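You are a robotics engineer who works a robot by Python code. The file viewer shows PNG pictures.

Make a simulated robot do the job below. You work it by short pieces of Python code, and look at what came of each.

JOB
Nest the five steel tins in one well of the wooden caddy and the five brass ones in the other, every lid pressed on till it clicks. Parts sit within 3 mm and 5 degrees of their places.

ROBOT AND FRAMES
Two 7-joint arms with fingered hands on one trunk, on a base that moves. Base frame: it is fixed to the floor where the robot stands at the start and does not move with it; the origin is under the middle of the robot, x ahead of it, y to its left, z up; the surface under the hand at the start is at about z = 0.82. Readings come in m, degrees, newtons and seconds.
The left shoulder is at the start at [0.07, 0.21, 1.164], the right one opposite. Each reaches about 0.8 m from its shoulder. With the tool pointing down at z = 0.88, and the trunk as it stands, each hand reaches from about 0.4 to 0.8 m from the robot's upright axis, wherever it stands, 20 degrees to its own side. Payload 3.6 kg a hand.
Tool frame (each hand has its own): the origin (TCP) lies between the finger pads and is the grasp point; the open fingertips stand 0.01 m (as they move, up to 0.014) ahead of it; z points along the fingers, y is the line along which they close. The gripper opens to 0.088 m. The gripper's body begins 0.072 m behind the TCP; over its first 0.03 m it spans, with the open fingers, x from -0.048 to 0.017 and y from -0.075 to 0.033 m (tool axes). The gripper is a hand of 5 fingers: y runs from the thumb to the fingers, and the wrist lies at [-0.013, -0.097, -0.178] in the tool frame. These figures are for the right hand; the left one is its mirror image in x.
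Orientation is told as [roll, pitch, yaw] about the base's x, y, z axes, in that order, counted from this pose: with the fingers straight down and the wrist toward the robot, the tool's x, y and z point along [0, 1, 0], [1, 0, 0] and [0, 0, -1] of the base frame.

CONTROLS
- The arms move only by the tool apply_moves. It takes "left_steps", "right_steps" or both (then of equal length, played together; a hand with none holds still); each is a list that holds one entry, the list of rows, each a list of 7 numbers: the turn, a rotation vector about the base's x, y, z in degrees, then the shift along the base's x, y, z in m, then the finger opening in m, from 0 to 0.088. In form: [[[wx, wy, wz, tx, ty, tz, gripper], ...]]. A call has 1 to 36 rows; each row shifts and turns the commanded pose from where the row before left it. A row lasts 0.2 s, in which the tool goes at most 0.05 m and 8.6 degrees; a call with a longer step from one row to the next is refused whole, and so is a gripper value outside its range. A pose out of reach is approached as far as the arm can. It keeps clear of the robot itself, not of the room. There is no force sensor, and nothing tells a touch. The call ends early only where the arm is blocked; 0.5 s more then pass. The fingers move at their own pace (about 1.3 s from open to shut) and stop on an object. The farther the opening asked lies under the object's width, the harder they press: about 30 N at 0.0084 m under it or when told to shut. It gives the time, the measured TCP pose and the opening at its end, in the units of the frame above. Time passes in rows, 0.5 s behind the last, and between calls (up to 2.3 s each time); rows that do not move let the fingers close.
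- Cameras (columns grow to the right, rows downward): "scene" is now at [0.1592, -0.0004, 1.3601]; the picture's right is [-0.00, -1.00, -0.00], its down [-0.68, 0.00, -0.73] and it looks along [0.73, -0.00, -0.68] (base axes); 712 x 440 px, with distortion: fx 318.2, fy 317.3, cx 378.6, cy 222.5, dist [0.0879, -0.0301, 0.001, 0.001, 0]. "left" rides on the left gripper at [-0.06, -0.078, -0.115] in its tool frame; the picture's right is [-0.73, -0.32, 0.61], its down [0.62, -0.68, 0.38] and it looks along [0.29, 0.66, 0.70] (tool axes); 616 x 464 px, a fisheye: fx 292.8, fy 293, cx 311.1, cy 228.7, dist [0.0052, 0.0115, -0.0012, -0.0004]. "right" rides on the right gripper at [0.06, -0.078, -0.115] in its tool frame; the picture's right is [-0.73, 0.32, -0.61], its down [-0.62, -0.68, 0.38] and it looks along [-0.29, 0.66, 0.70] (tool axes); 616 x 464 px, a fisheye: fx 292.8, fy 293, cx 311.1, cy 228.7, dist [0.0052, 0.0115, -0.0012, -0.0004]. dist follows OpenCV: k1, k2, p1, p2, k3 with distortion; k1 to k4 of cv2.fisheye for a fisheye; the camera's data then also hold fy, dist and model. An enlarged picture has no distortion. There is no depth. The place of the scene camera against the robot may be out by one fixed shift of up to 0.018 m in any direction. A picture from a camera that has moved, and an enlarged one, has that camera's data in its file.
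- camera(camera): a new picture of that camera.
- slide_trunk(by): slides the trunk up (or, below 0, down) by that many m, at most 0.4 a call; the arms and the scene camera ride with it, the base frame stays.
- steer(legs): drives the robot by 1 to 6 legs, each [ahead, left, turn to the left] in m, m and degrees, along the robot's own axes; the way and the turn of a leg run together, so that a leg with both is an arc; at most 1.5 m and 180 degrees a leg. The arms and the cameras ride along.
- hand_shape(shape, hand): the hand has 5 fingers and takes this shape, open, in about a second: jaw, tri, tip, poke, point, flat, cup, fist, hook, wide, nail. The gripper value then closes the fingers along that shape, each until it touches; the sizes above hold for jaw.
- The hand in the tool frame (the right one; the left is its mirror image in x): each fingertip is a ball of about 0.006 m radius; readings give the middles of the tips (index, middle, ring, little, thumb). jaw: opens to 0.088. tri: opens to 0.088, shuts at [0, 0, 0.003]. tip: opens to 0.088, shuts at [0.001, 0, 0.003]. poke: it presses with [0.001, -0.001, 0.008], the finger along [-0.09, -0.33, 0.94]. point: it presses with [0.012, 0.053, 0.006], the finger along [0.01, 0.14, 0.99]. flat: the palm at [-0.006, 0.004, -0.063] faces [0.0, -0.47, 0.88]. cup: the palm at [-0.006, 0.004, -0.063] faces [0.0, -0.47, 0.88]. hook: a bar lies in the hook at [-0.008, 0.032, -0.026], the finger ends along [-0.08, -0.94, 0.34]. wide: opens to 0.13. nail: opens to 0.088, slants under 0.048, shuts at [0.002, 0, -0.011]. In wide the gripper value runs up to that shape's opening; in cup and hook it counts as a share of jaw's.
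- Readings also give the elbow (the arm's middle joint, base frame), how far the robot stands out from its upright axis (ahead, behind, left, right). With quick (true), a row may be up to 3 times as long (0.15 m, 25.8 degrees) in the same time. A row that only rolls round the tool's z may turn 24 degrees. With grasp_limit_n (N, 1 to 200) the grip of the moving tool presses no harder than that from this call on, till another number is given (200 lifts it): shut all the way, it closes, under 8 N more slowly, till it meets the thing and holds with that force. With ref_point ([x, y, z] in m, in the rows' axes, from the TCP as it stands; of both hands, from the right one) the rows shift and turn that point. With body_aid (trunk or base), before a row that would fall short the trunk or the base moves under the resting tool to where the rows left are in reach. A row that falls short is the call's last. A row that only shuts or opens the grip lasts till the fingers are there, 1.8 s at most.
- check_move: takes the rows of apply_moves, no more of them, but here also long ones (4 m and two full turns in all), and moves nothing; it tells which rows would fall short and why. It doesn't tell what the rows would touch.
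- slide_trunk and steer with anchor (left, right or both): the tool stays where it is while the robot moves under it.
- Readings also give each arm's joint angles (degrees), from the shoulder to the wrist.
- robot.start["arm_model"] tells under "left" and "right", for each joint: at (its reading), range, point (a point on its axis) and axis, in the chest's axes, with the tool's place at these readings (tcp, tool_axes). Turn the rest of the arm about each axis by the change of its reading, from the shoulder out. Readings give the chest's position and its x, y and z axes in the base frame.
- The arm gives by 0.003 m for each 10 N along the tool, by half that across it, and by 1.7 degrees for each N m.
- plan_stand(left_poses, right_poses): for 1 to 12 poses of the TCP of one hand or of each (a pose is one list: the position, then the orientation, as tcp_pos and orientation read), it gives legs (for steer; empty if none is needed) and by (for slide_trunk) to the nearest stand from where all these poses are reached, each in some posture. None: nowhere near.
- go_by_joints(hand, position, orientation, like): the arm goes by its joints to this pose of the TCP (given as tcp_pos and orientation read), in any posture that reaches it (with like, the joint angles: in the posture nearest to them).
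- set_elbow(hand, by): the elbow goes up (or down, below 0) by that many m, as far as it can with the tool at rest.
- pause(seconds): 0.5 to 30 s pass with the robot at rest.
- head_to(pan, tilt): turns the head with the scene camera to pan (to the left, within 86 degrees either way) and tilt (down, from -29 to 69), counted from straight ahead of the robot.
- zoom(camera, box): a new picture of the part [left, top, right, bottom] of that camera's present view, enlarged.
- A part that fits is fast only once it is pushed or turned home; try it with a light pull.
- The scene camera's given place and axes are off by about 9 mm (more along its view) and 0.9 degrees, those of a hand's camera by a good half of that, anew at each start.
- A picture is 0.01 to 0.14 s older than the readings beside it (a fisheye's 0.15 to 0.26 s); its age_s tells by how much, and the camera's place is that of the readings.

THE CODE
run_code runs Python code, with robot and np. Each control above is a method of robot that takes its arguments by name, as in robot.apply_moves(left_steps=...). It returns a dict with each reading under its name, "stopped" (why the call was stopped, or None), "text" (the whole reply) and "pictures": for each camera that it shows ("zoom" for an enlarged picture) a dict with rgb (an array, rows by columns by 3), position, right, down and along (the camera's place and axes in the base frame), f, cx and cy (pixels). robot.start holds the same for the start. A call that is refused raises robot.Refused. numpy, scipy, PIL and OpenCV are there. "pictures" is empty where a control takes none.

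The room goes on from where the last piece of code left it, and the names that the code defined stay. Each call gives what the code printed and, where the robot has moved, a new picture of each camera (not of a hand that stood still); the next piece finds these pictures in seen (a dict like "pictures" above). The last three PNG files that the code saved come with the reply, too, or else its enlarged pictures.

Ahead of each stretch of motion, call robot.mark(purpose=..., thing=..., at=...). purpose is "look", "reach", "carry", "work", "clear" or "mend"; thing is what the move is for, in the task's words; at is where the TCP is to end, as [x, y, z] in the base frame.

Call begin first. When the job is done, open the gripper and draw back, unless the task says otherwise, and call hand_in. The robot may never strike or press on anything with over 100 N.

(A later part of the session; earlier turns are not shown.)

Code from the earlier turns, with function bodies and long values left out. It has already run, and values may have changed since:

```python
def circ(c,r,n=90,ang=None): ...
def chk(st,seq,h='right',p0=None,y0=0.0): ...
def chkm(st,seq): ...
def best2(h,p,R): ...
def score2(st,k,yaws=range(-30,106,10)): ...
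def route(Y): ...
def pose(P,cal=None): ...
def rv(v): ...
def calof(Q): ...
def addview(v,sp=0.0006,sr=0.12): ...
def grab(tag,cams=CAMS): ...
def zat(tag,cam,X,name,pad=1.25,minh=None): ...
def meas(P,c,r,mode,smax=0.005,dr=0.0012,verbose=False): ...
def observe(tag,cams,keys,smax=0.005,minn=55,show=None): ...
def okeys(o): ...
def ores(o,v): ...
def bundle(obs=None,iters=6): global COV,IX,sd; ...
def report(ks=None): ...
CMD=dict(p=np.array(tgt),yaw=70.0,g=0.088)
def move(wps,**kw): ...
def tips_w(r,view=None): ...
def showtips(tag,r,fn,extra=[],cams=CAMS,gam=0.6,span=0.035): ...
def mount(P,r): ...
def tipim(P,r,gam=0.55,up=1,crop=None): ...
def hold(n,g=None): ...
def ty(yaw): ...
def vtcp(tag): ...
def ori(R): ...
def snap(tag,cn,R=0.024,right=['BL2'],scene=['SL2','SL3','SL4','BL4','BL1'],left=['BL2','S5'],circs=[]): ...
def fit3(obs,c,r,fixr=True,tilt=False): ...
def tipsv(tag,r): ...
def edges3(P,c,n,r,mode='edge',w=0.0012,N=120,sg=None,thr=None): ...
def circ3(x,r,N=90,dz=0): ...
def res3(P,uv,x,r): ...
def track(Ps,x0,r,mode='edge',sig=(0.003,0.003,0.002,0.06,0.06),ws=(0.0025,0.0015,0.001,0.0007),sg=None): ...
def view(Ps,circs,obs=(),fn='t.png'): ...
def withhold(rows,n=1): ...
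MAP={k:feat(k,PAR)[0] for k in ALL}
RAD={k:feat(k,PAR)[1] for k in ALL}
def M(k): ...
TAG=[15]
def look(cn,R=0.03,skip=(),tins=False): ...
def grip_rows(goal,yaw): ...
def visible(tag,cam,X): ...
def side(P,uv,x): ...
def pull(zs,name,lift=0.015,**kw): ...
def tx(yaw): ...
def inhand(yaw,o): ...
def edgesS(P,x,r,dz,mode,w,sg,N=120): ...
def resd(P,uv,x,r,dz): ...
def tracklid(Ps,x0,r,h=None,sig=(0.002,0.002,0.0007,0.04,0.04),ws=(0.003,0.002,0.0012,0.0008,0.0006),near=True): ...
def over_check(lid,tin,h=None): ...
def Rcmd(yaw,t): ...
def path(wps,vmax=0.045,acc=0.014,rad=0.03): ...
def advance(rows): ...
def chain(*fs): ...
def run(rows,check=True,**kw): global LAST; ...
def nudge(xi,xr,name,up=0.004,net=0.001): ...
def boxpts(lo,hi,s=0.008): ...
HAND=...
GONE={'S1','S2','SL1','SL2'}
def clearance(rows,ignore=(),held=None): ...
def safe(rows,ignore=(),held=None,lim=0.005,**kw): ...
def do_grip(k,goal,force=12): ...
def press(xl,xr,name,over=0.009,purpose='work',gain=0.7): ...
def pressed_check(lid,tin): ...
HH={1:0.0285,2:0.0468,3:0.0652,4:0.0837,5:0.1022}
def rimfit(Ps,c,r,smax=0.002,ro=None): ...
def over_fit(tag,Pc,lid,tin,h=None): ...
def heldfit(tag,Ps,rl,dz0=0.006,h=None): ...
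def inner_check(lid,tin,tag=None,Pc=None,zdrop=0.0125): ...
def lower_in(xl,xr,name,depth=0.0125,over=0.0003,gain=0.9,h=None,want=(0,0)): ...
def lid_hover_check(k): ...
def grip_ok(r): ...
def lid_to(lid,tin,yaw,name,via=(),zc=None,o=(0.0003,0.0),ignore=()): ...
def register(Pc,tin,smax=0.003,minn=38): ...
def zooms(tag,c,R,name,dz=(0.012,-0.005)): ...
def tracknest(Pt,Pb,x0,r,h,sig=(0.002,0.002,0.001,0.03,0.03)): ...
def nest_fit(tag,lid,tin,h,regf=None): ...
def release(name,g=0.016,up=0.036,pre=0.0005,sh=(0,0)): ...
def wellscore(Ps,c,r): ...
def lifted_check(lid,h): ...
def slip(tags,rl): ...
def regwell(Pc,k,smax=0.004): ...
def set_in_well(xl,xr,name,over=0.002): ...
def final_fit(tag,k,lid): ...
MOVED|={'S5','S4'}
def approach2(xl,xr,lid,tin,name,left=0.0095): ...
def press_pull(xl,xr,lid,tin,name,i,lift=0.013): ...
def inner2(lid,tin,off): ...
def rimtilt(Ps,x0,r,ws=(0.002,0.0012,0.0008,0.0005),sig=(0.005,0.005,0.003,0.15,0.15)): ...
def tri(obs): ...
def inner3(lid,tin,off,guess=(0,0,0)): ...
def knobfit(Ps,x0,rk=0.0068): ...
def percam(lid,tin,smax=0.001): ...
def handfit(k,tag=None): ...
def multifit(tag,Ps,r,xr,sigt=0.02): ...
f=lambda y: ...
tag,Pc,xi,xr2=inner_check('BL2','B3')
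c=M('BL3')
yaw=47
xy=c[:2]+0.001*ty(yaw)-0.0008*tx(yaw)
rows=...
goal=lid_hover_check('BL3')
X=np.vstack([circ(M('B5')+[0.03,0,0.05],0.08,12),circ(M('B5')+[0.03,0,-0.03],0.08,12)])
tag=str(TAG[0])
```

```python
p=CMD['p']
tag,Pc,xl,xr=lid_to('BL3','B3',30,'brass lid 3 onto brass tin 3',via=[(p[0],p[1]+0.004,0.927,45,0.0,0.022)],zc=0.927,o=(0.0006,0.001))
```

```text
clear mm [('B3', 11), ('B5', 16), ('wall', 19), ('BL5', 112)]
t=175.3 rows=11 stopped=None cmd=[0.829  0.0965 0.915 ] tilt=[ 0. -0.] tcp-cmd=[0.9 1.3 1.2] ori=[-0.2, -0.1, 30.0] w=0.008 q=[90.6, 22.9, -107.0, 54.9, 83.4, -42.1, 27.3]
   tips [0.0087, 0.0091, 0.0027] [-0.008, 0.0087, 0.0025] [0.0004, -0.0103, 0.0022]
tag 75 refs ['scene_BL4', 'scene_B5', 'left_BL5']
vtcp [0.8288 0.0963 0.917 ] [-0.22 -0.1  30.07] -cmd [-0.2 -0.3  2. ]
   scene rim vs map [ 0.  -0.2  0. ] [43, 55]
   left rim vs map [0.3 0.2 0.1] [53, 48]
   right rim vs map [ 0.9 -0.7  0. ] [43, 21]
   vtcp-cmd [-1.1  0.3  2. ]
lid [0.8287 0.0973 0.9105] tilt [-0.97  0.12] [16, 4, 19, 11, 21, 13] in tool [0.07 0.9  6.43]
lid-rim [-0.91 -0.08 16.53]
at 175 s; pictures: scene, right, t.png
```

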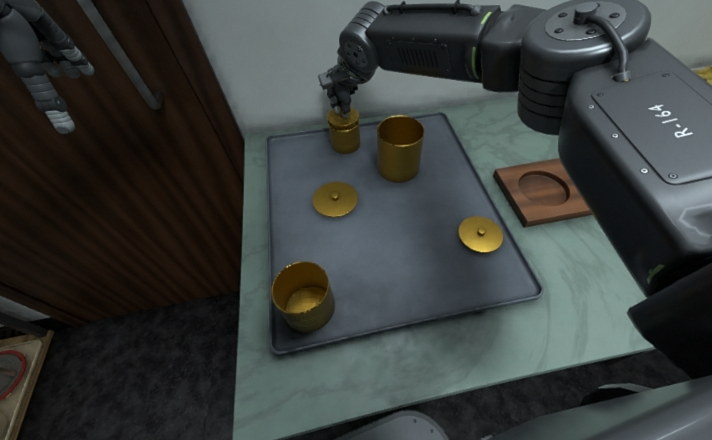

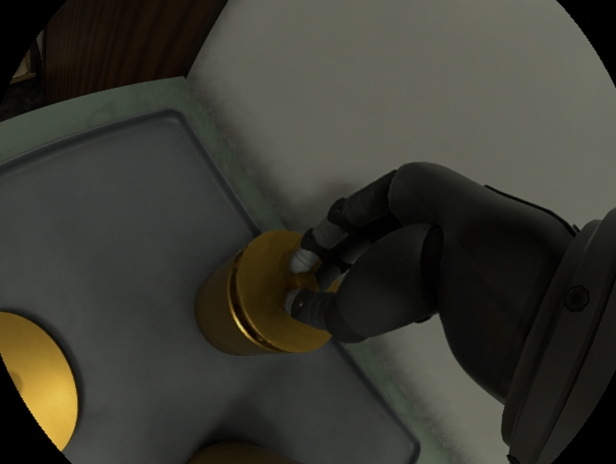

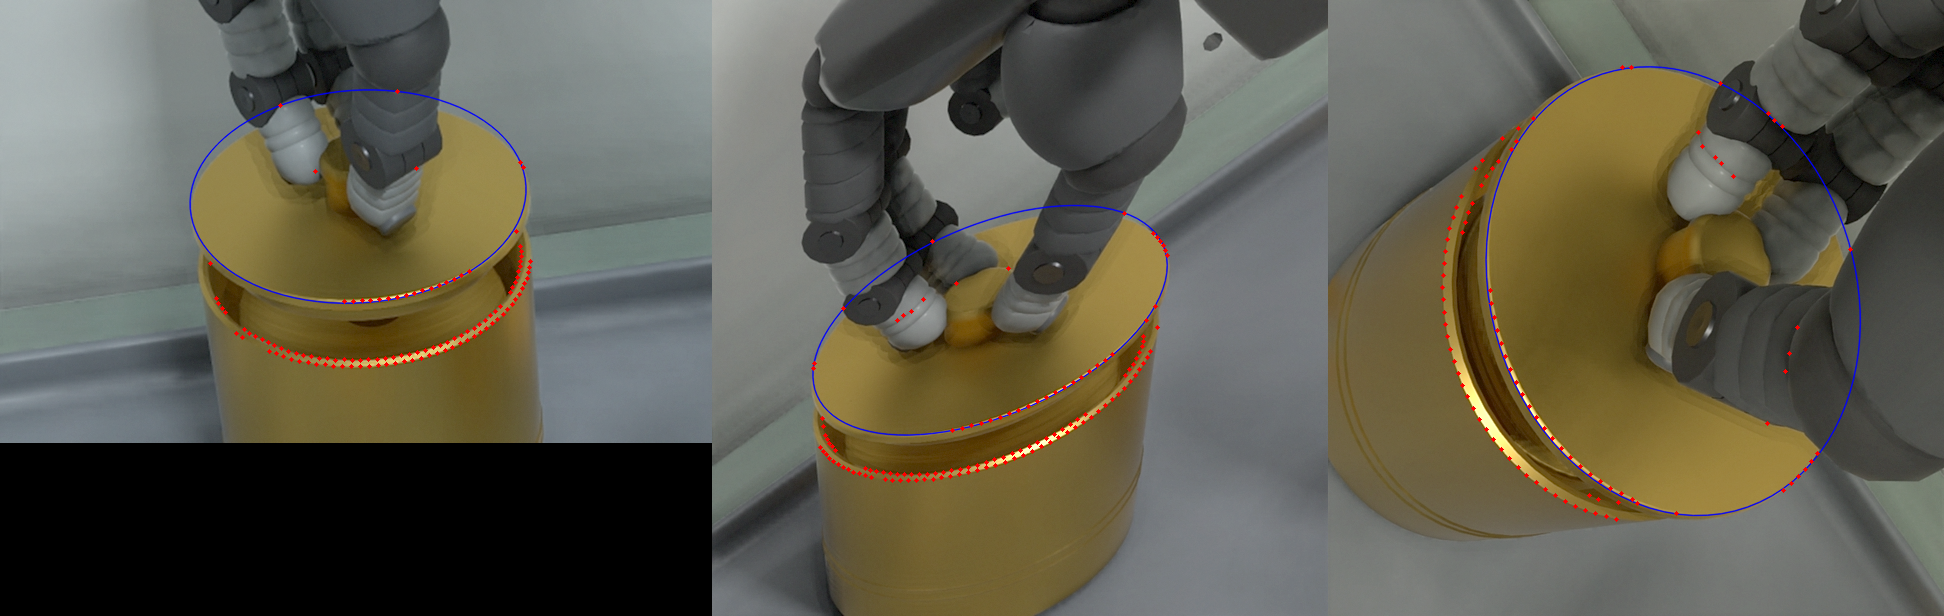

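```python
def multifit(tag,Ps,r,xr,x0,sigt=0.05):
    pt,Rt=vtcp(tag); out=[]
    for a in (-0.035,0.0,0.035):
        for b in (-0.035,0.0,0.035):
            for dz in (0.0,-0.0008):
                try: x,o=tracklid(Ps,np.r_[x0[:2],x0[2]+dz,a,b],r,sig=(0.002,0.002,0.001,sigt,sigt),ws=(0.0015,0.0012,0.0008,0.0005))
                except ValueError: continue
                out.append((sum(len(q[1]) for q in o),x,o))
    out.sort(key=lambda a:-a[0])
    for n,x,o in out[:4]: print(n,'lid-rim',((x-xr)[:3]*1000).round(2),'tilt',np.degrees(x[3:]).round(1),'tool',(Rt.T@(x[:3]-pt)*1000).round(1),[len(a[1]) for a in o])
    n,x,o=out[0]; view(Ps,[(circ3(x,r),(0,0,255))],o); return x
xl=multifit(tag,list(Pc.values()),RAD['BL3'],xr,xl)
```

```text
92 lid-rim [-0.92 -0.17 15.89] tilt [0.2 0.4] tool [0.  0.8 7.1] [18, 5, 20, 14, 21, 14]
91 lid-rim [-0.9  -0.17 15.88] tilt [0.2 0.4] tool [-0.   0.9  7.1] [18, 5, 19, 14, 21, 14]
91 lid-rim [-0.91 -0.39 15.06] tilt [1.7 0.9] tool [-0.2  0.7  7.9] [18, 5, 22, 16, 21, 9]
91 lid-rim [-0.91 -0.17 15.91] tilt [0.2 0.4] tool [0.  0.8 7.1] [18, 5, 19, 14, 21, 14]
at 175 s; pictures: t.png
```

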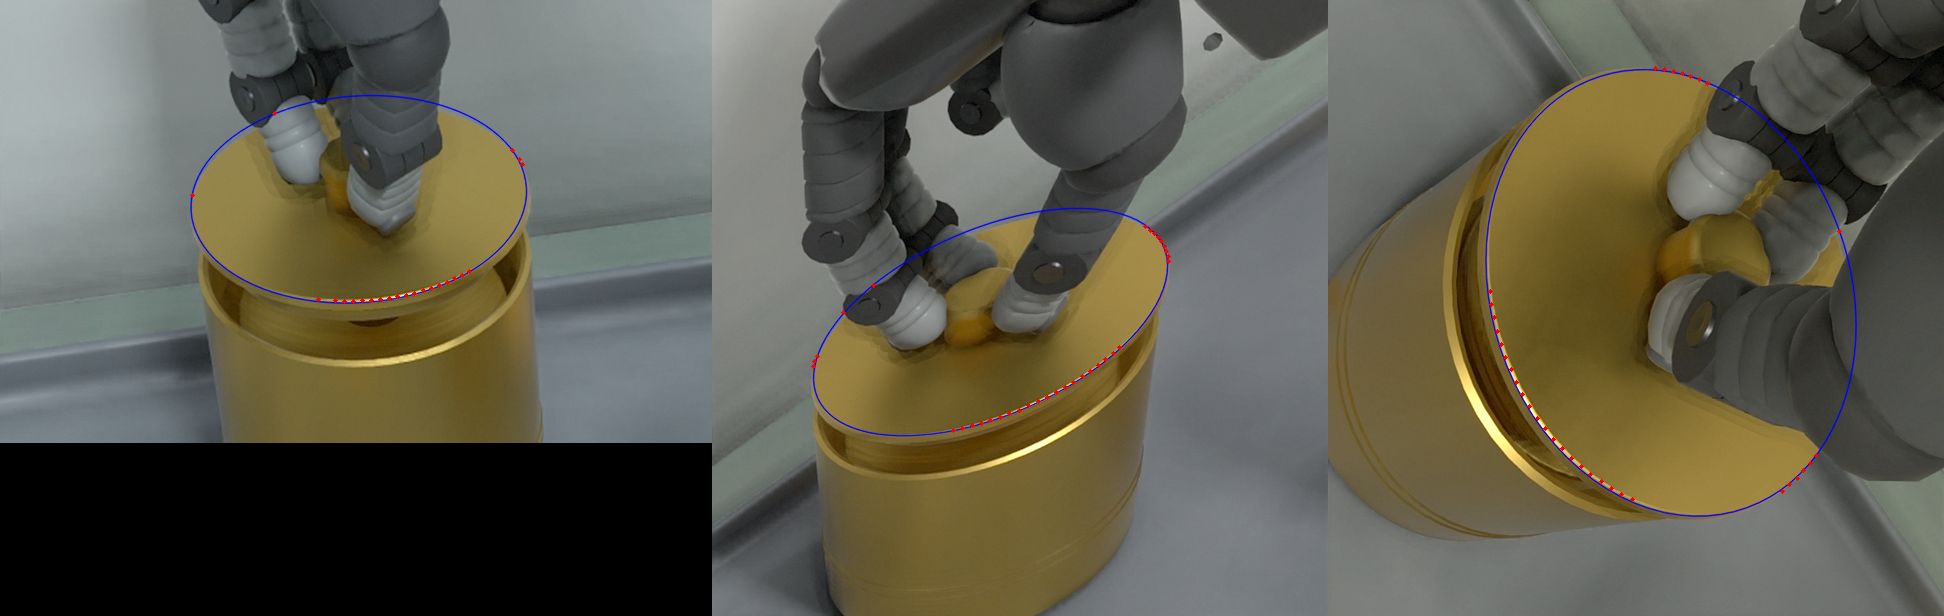

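```python
xl=np.r_[xr[:3]+[-0.0009,-0.0002,0.0163],np.radians([0.9,0.4])]
tag,xl=press_pull(xl,xr,'BL3','B3','brass lid 3 on brass tin 3',3)
```

```text
t=176.7 rows=6 stopped=None cmd=[0.8299 0.0967 0.8917] tilt=[ 0. -0.] tcp-cmd=[-0.4  0.5 11.2] ori=[-0.2, -0.3, 30.1] w=0.0071 q=[88.3, 21.7, -106.4, 52.1, 83.2, -40.7, 26.1]
   tips [0.0079, 0.0084, 0.002] [-0.008, 0.0087, 0.0025] [0.0004, -0.0103, 0.0022]
seat z 0.9006733776217731
tag 76 refs ['scene_BL4', 'scene_B5', 'left_BL5']
vtcp [0.8281 0.0972 0.902 ] [-0.23 -0.27 30.02] -cmd [-1.8  0.4 10.3]
lid [0.8298 0.0973 0.8961] tilt [-0.48 -0.1 ] [20, 24, 22, 17, 3, 12] in tool [-0.7   1.48  5.93]
lid-rim [ 0.17 -0.27  2.12]
t=177.9 rows=4 stopped=None cmd=[0.8299 0.0967 0.9137] tilt=[ 0. -0.] tcp-cmd=[-0.8 -0.3 -0.5] ori=[-0.2, -0.1, 30.1] w=0.0061 q=[89.8, 23.0, -106.0, 54.6, 82.6, -42.3, 27.1]
   tips [0.0079, 0.0084, 0.002] [-0.008, 0.0087, 0.0025] [-0.0008, -0.0097, 0.0018]
tag 77 refs ['scene_BL4', 'scene_B5', 'left_BL5']
vtcp [0.8297 0.095  0.9126] [-0.18 -0.05 30.13] -cmd [-0.2 -1.7 -1.1]
lid [0.8285 0.0961 0.9063] tilt [ 1.25 -0.09] [16, 12, 24, 24, 0, 10, 45, 51, 15] in tool [ 1.58 -0.45  6.22]
at 178 s; pictures: scene, right, t0.png, t1.png, t2.png
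```

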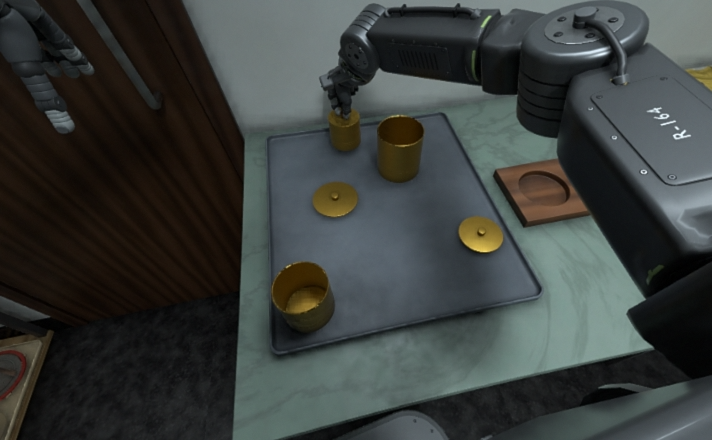

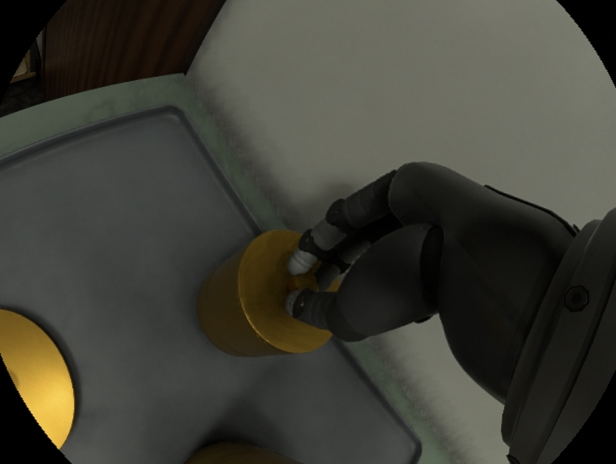

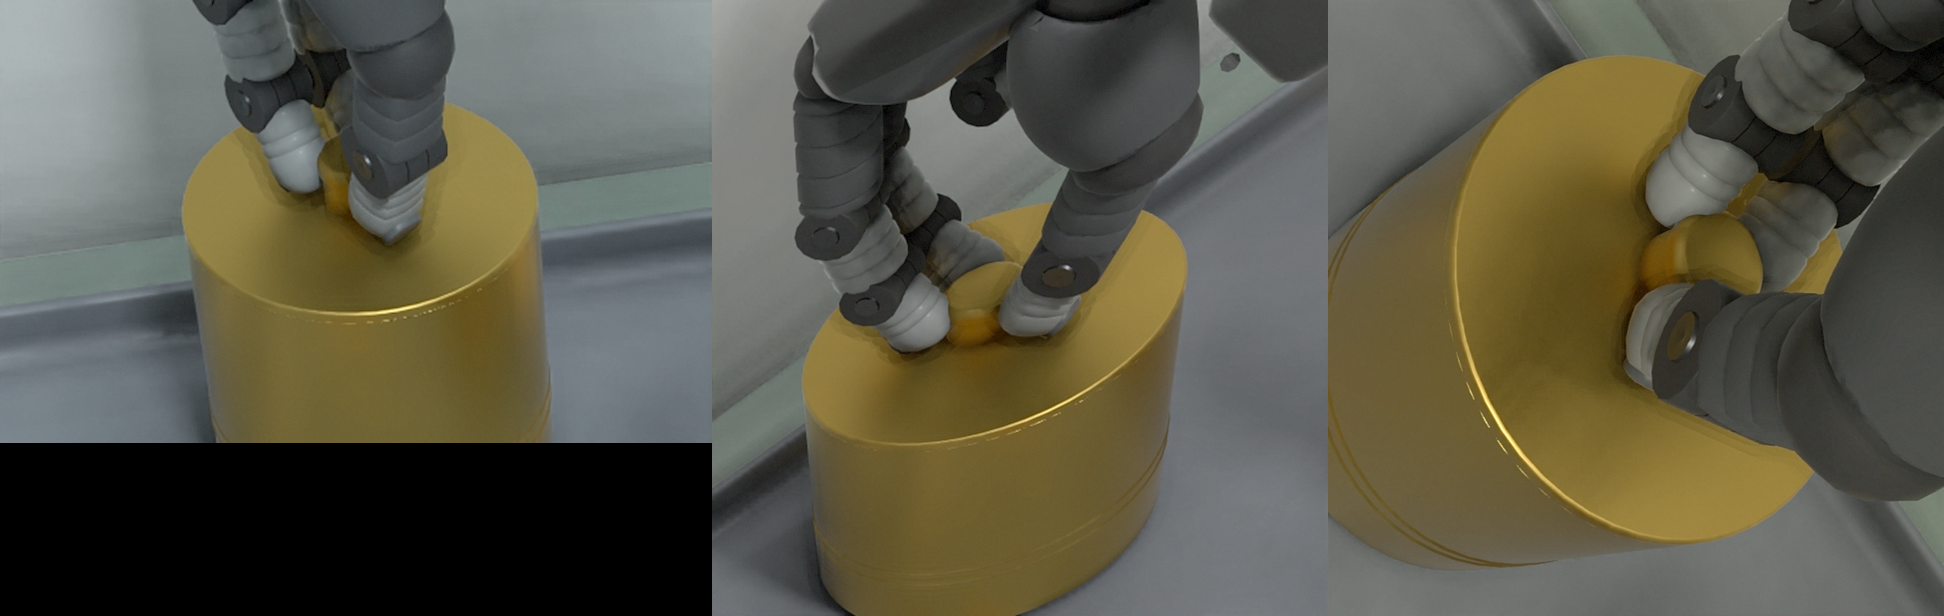

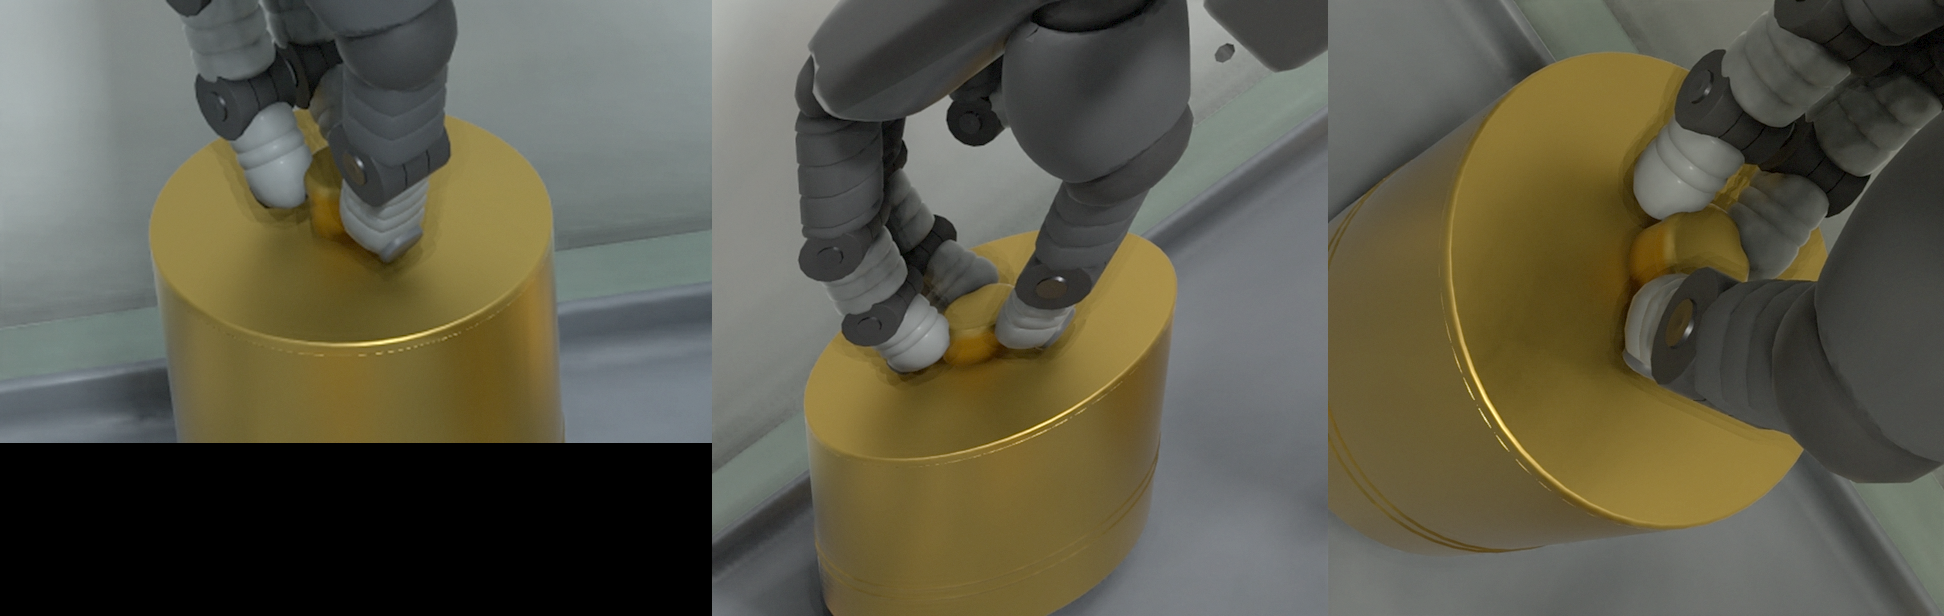

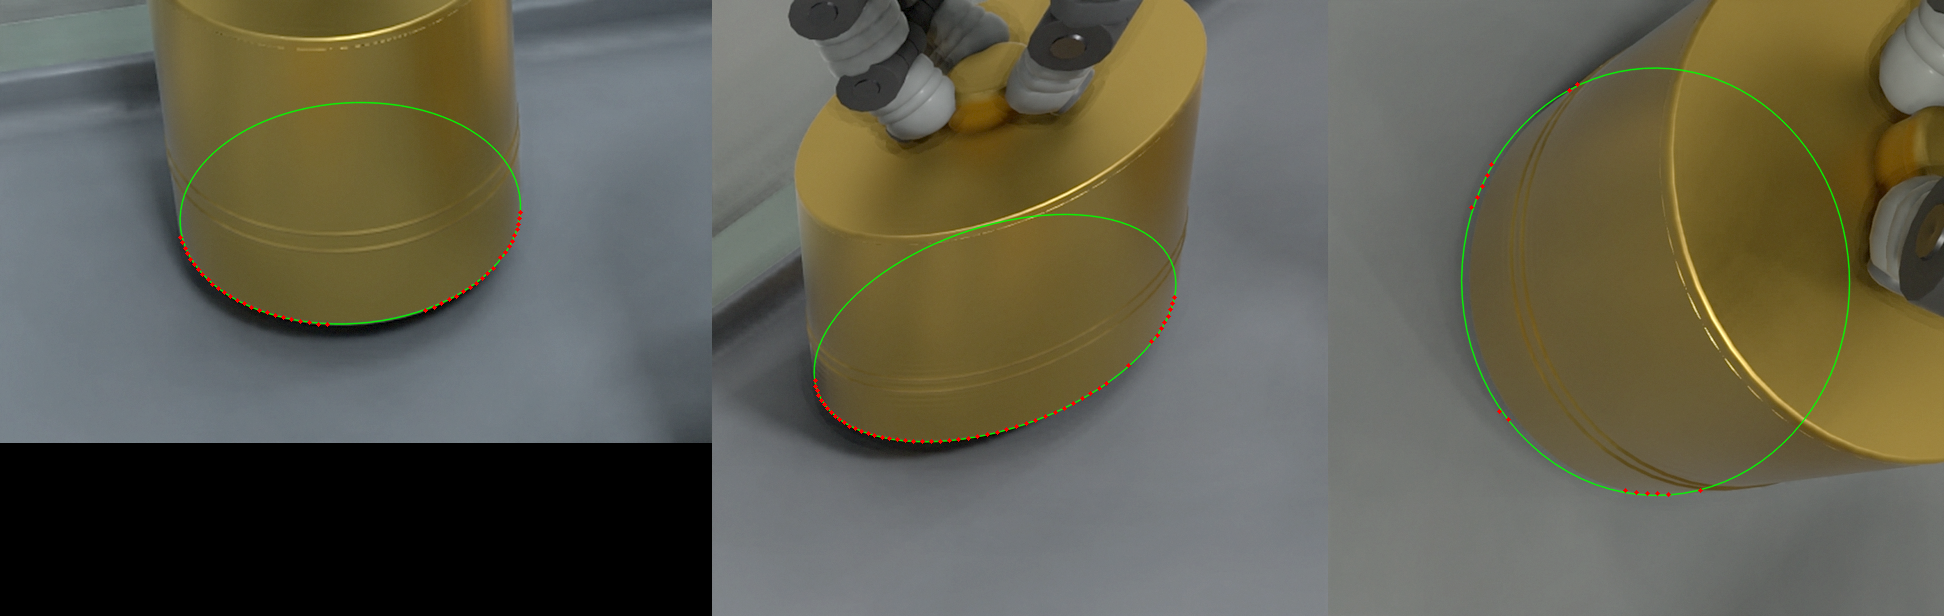

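```python
GONE.add('B3'); MAP['B4']=M('B4'); c=M('B4'); yaw=80
xy=c[:2]-inhand(yaw,(0.0005,0.0006)); zh=c[2]+0.012+HH[3]+0.006
rows=withhold(path([(0.80,0.10,0.955,34,0.0,0.025),(0.58,0.13,1.004,62,0.0),(xy[0],xy[1],zh+0.008,yaw,0.0,None,(0,0)),(xy[0],xy[1],zh,yaw,0.0,0.01)],vmax=0.038,acc=0.009,rad=[0.03,0.06,0.008]),2)
t=robot.check_move(right_steps=[rows+[[0,0,0,0.0,0,-0.045,0],[0,0,0,0,0,-0.045,0]]])['text']; print(t[:100]); assert 'every row' in t
robot.mark(purpose='carry',thing='closed brass tin 3 into brass tin 4',at=[float(xy[0]),float(xy[1]),float(c[2]-0.006)])
safe(rows,held=(RAD['BL3'],HH[3]))
tag,_=look(M('B4'),R=0.01); xl,xr=nest_fit(tag,'BL3','B4',HH[3])
```

```text
every row is in reach
right fingertips at the last pose, as now bent (base frame): [[0.43, 0.154, 0.
clear mm [('B4', 14), ('wall', 37), ('B5', 41), ('BL5', 59)]
t=181.6 rows=17 stopped=None cmd=[0.4373 0.1438 0.9959] tilt=[ 0. -0.] tcp-cmd=[-3.  -0.5  1.2] ori=[-0.1, 0.1, 79.9] w=0.0064 q=[106.7, 35.1, -103.7, 134.8, 69.7, -49.6, 47.9]
   tips [0.0067, 0.0081, 0.0028] [-0.008, 0.0087, 0.0025] [0.0004, -0.01, 0.0028]
tag 78 refs ['right_BL5', 'scene_BL4', 'left_BL5']
vtcp [0.4361 0.1442 0.9974] [ 0.06  0.02 79.84] -cmd [-1.2  0.4  1.5]
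   scene rim vs map [-0.6 -0.1  0. ] [37, 32]
   right rim vs map [ 0.1 -0.3  0.1] [37, 39]
   vtcp-cmd [-2.   0.6  1.4]
lid [0.4344 0.1449 0.9909] tilt [1.58 0.69] [25, 19, 28, 20, 47, 50] in tool [0.96 0.31 6.41]
lid-rim [-1.86  0.54 78.18] bottom-rim [-3.65 -0.24 13.01]
at 182 s; pictures: scene, right, t1.png, t2.png
```

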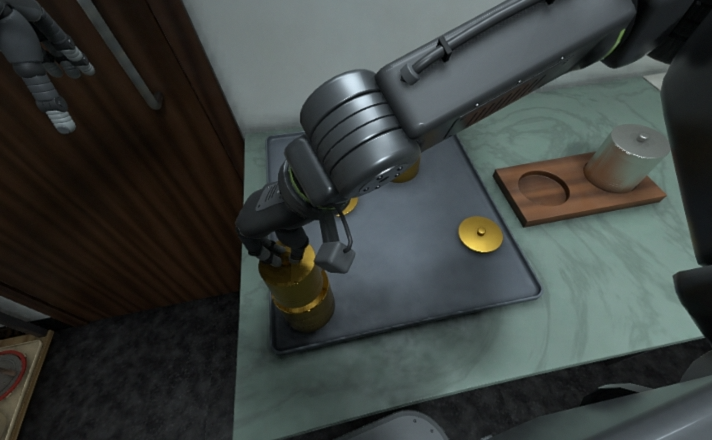

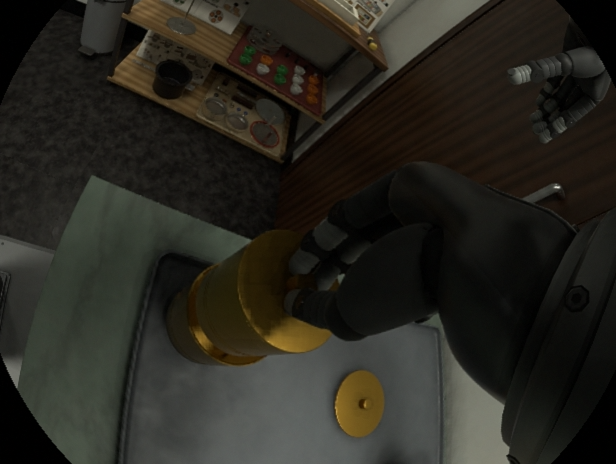

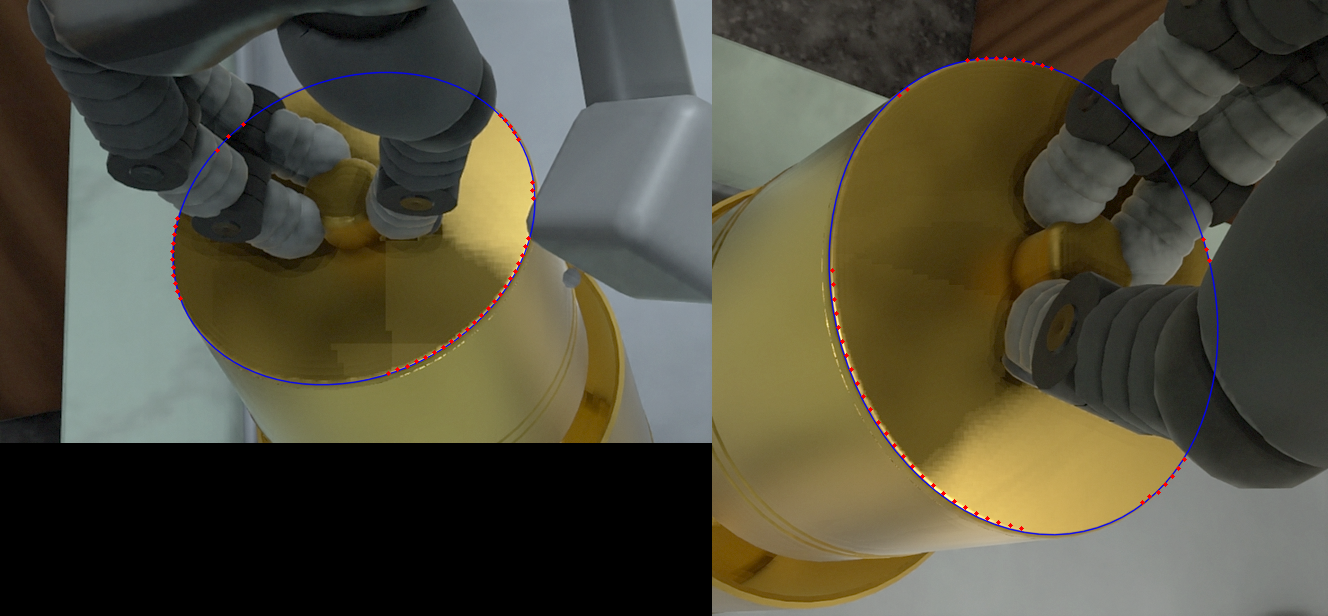

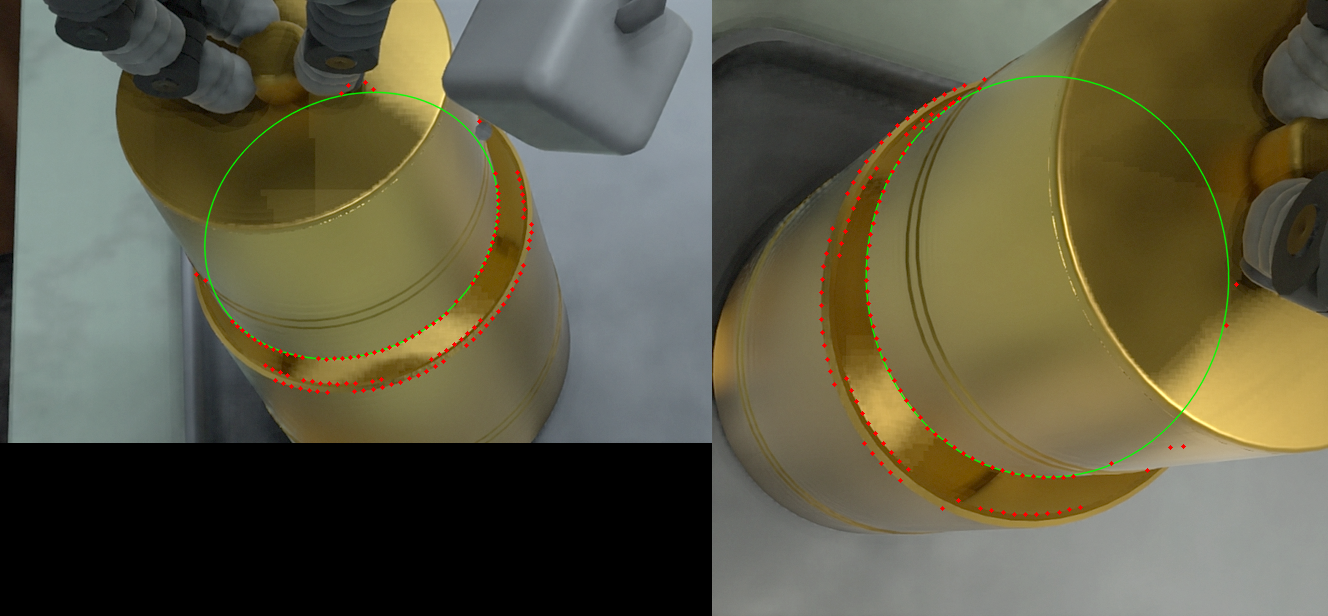

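```python
MOVED.add('B4'); MAP['B4']=np.r_[xr[:2],MAP['B4'][2]]
r=lower_in(xl,xr,'closed brass tin 3 into brass tin 4',over=-0.0003,h=HH[3],want=np.array([-0.0008,0.0003]))
tag,Pc,xi,xr2=inner_check('BL3','B4')
pt,Rt=vtcp(tag); print('pred-rim',((pt+Rt@np.array([0.00096,0.00031,0.00641])-xr2[:3])*1000).round(2))
```

```text
t=183.6 rows=10 stopped=None cmd=[0.4384 0.1435 0.9056] tilt=[ 0.6 -1.4] tcp-cmd=[-0.9 -0.2  1. ] ori=[-1.4, -1.0, 79.8] w=0.0065 q=[93.9, 33.4, -111.7, 133.1, 45.9, -47.8, 55.0]
   tips [0.0067, 0.0081, 0.0028] [-0.008, 0.0087, 0.0025] [0.0004, -0.01, 0.0028]
tag 79 refs ['scene_BL4', 'scene_B5', 'left_BL5']
vtcp [0.4376 0.1445 0.9075] [-1.28 -1.03 79.75] -cmd [-0.8  1.   1.9]
   scene rim vs map [ 0.5  0.6 -0. ] [45, 38]
   right rim vs map [0.5 0.5 0.2] [54, 32]
   vtcp-cmd [-0.8  1.1  1.8]
inner-rim [  0.73   0.19 -12.47] [-0.1 -0.4] [12, 13]
pred-rim [  0.05   0.24 -11.84]
at 184 s; pictures: scene, right, t.png
```

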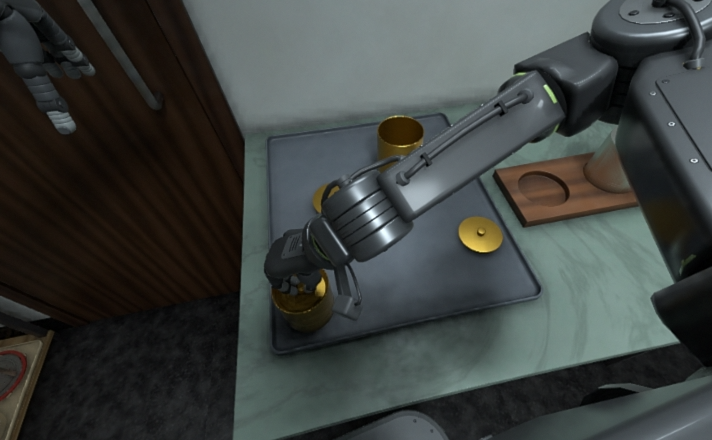

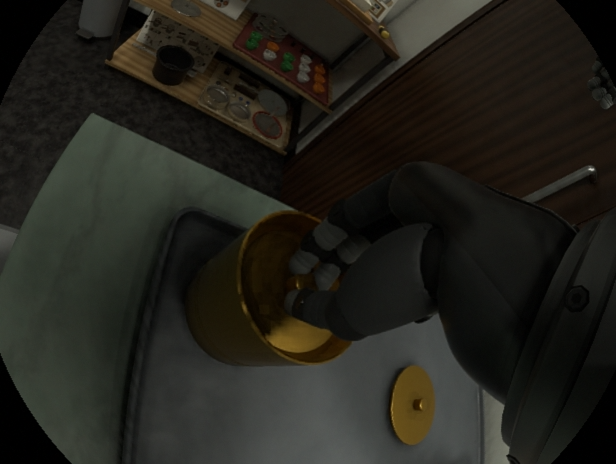

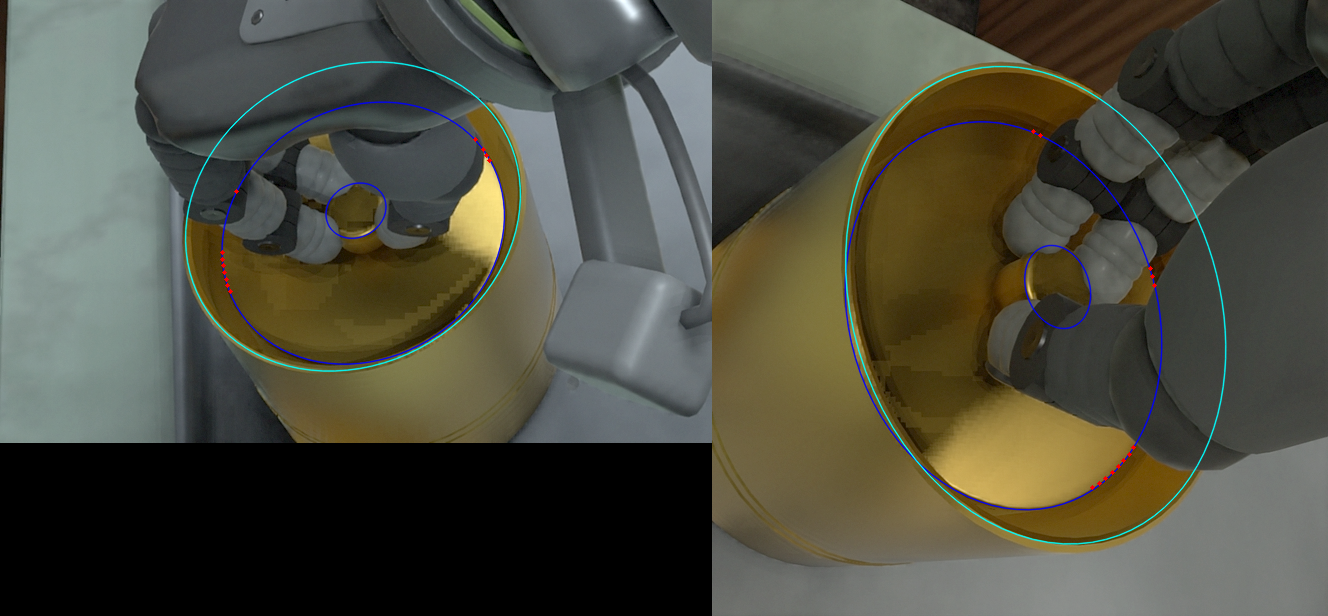

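```python
MAP['B4']=np.r_[xr2[:2],MAP['B4'][2]]
r=release('closed brass tin 3 in brass tin 4',g=0.017,up=0.038,pre=0)
tag,Pc,xi,xr2=inner_check('BL3','B4')
```

```text
t=186.5 rows=7 stopped=None cmd=[0.4384 0.1435 0.9436] tilt=[-0.  0.] tcp-cmd=[-1.1  2.1 -1.1] ori=[0.1, 0.2, 79.8] w=0.018 q=[99.8, 33.9, -109.0, 133.4, 57.5, -47.4, 51.4]
   tips [0.0084, 0.0139, 0.0034] [-0.0085, 0.0142, 0.0041] [-0.0001, -0.0163, 0.0025]
tag 80 refs ['scene_BL4', 'left_BL5']
vtcp [0.4381 0.1464 0.9429] [ 0.15  0.22 79.64] -cmd [-0.3  2.8 -0.6]
   scene rim vs map [-0.5 -0.   0. ] [49, 58]
   right rim vs map [-0.6  0.4  0.3] [77, 85]
   vtcp-cmd [-0.1  2.4 -1. ]
inner-rim [  0.62   0.19 -12.62] [-0.1 -0. ] [39, 27]
at 187 s; pictures: scene, right, t.png
```

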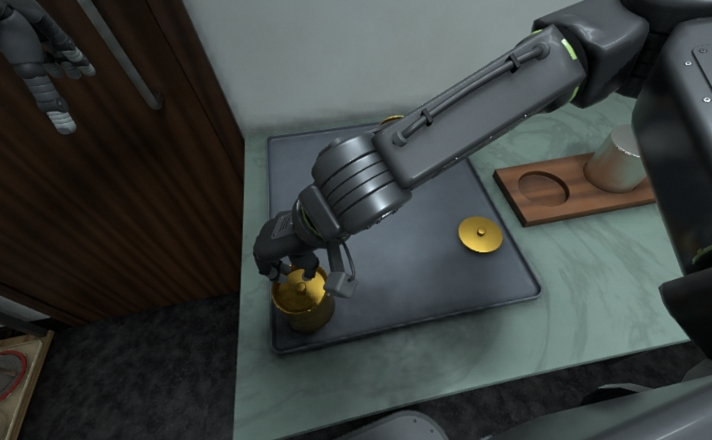

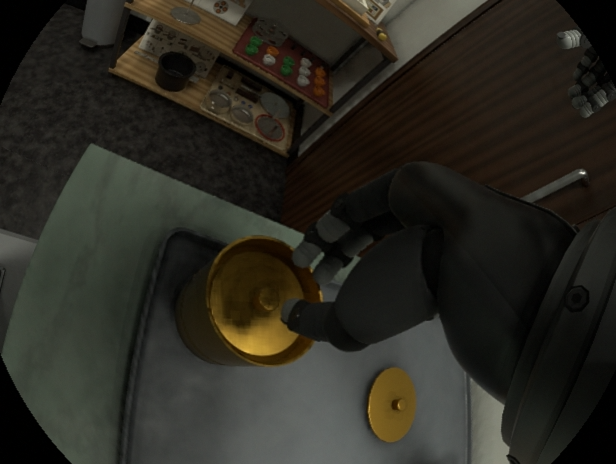

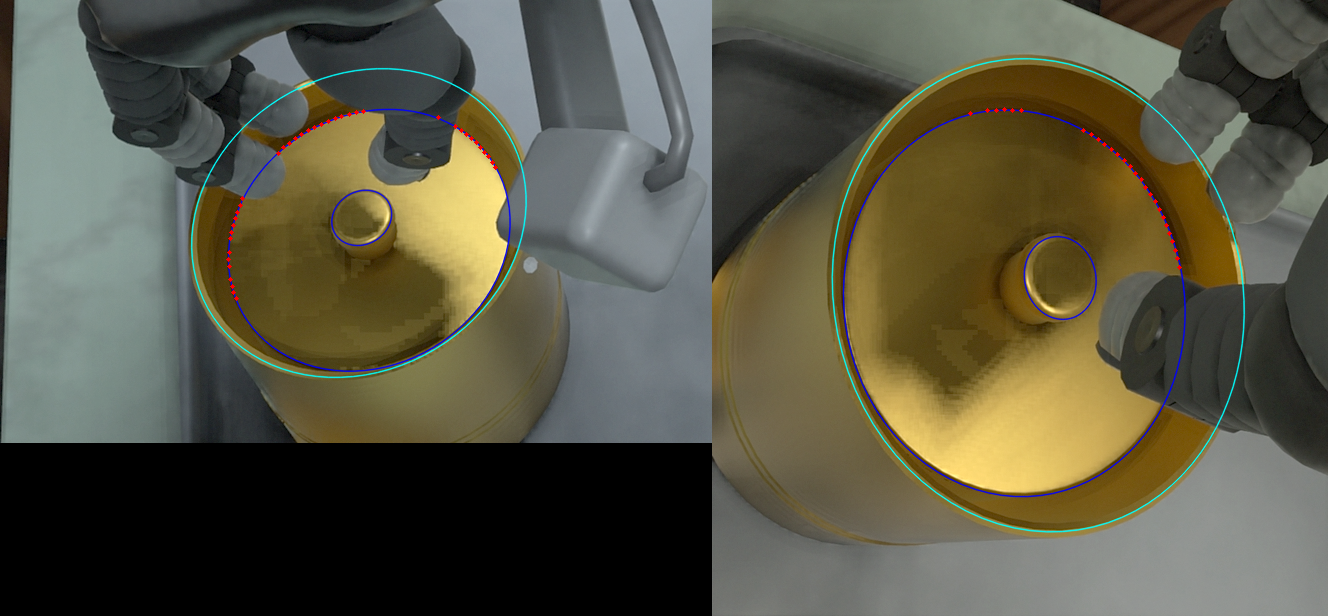

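```python
MAP['B4']=np.r_[0.5*(xr2[:2]+MAP['B4'][:2]),MAP['B4'][2]]
c=M('BL4'); yaw=76; xy=c[:2]+0.001*ty(yaw)-0.0008*tx(yaw)
rows=withhold(path([(0.465,0.08,0.95,79,0.024),(xy[0]-0.006,xy[1]+0.014,0.89,yaw,0.024),(xy[0],xy[1],0.863,yaw,0.024,0.02)],rad=[0.03,0.02]),2)
robot.mark(purpose='reach',thing='brass lid 4',at=[float(xy[0]),float(xy[1]),0.843])
safe(rows)
goal=lid_hover_check('BL4')
```

```text
clear mm [('BL4', 9), ('B4', 24), ('B5', 122), ('BL5', 149)]
t=190.0 rows=13 stopped=None cmd=[ 0.5675 -0.1588  0.863 ] tilt=[ 0. -0.] tcp-cmd=[0.3 1.7 1.7] ori=[0.1, -0.2, 75.7] w=0.0245 q=[98.8, 88.4, -123.0, 117.5, 104.9, -37.3, -43.4]
   tips [0.008, 0.0177, 0.0029] [-0.0066, 0.0185, 0.004] [-0.0007, -0.0185, 0.0018]
tag 81 refs ['right_BL4', 'scene_BL4', 'scene_B5', 'left_BL5']
vtcp [ 0.568  -0.1568  0.8638] [ 0.18 -0.12 75.73] -cmd [0.5 2.1 0.8]
lid [ 0.5666 -0.1595  0.8369] [101, 78] vs map [ 0.1  0.1 -0. ] in tool [ 0.6 -3.1 26.9]
goal [ 0.5664 -0.1601  0.8425]
at 190 s; pictures: scene, right, t.png
```

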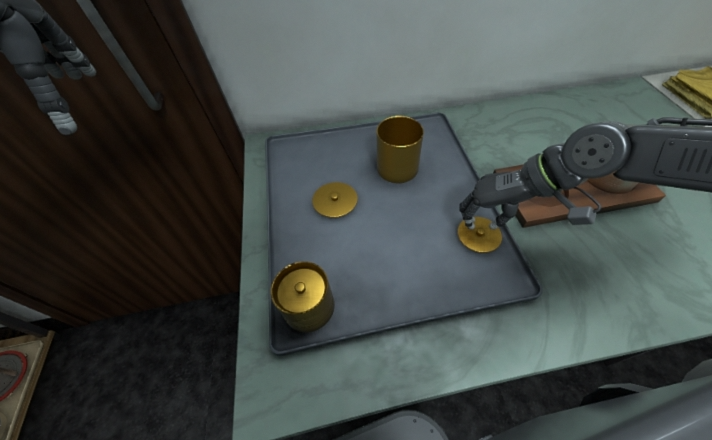

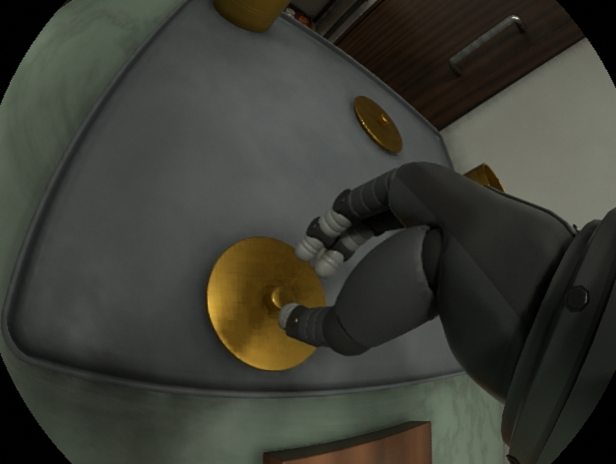

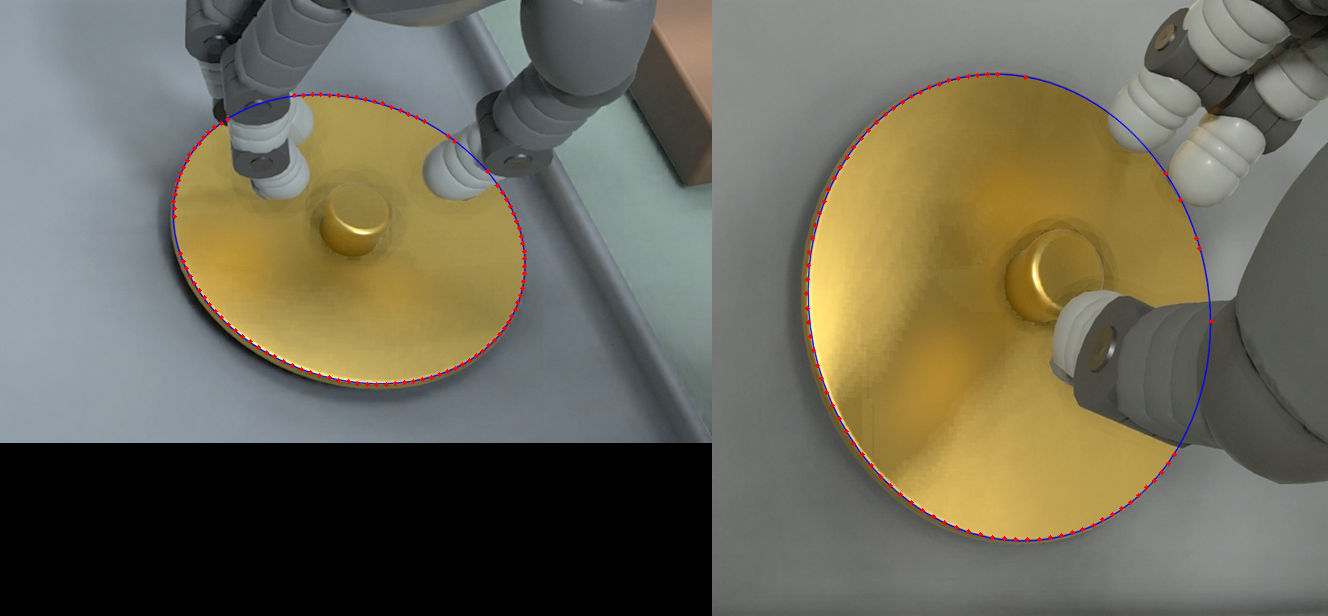

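```python
goal[2]=0.8427; goal[1]-=0.0004
xl=do_grip('BL4',goal,14); assert grip_ok(LAST)
```

```text
t=192.8 rows=6 stopped=None cmd=[ 0.5672 -0.1606  0.8427] tilt=[ 0. -0.] tcp-cmd=[0.5 1.1 0.4] ori=[0.2, -0.2, 75.7] w=0.0092 q=[95.9, 86.8, -124.3, 115.7, 105.9, -33.6, -46.0]
   tips [0.0077, 0.0084, 0.0029] [-0.0083, 0.0088, 0.0031] [0.0006, -0.0114, 0.0017]
tag 82 refs ['scene_B5', 'left_BL5']
vtcp [ 0.5672 -0.1581  0.8436] [ 0.2  -0.13 75.73] -cmd [0.  2.6 0.9]
lid [ 0.5667 -0.1585  0.8383] tilt [ 0.26 -0.61] [43, 25, 30, 21] in tool [ 0.42 -0.62  5.28]
gap 20.0
at 193 s; pictures: scene, right, t.png
```

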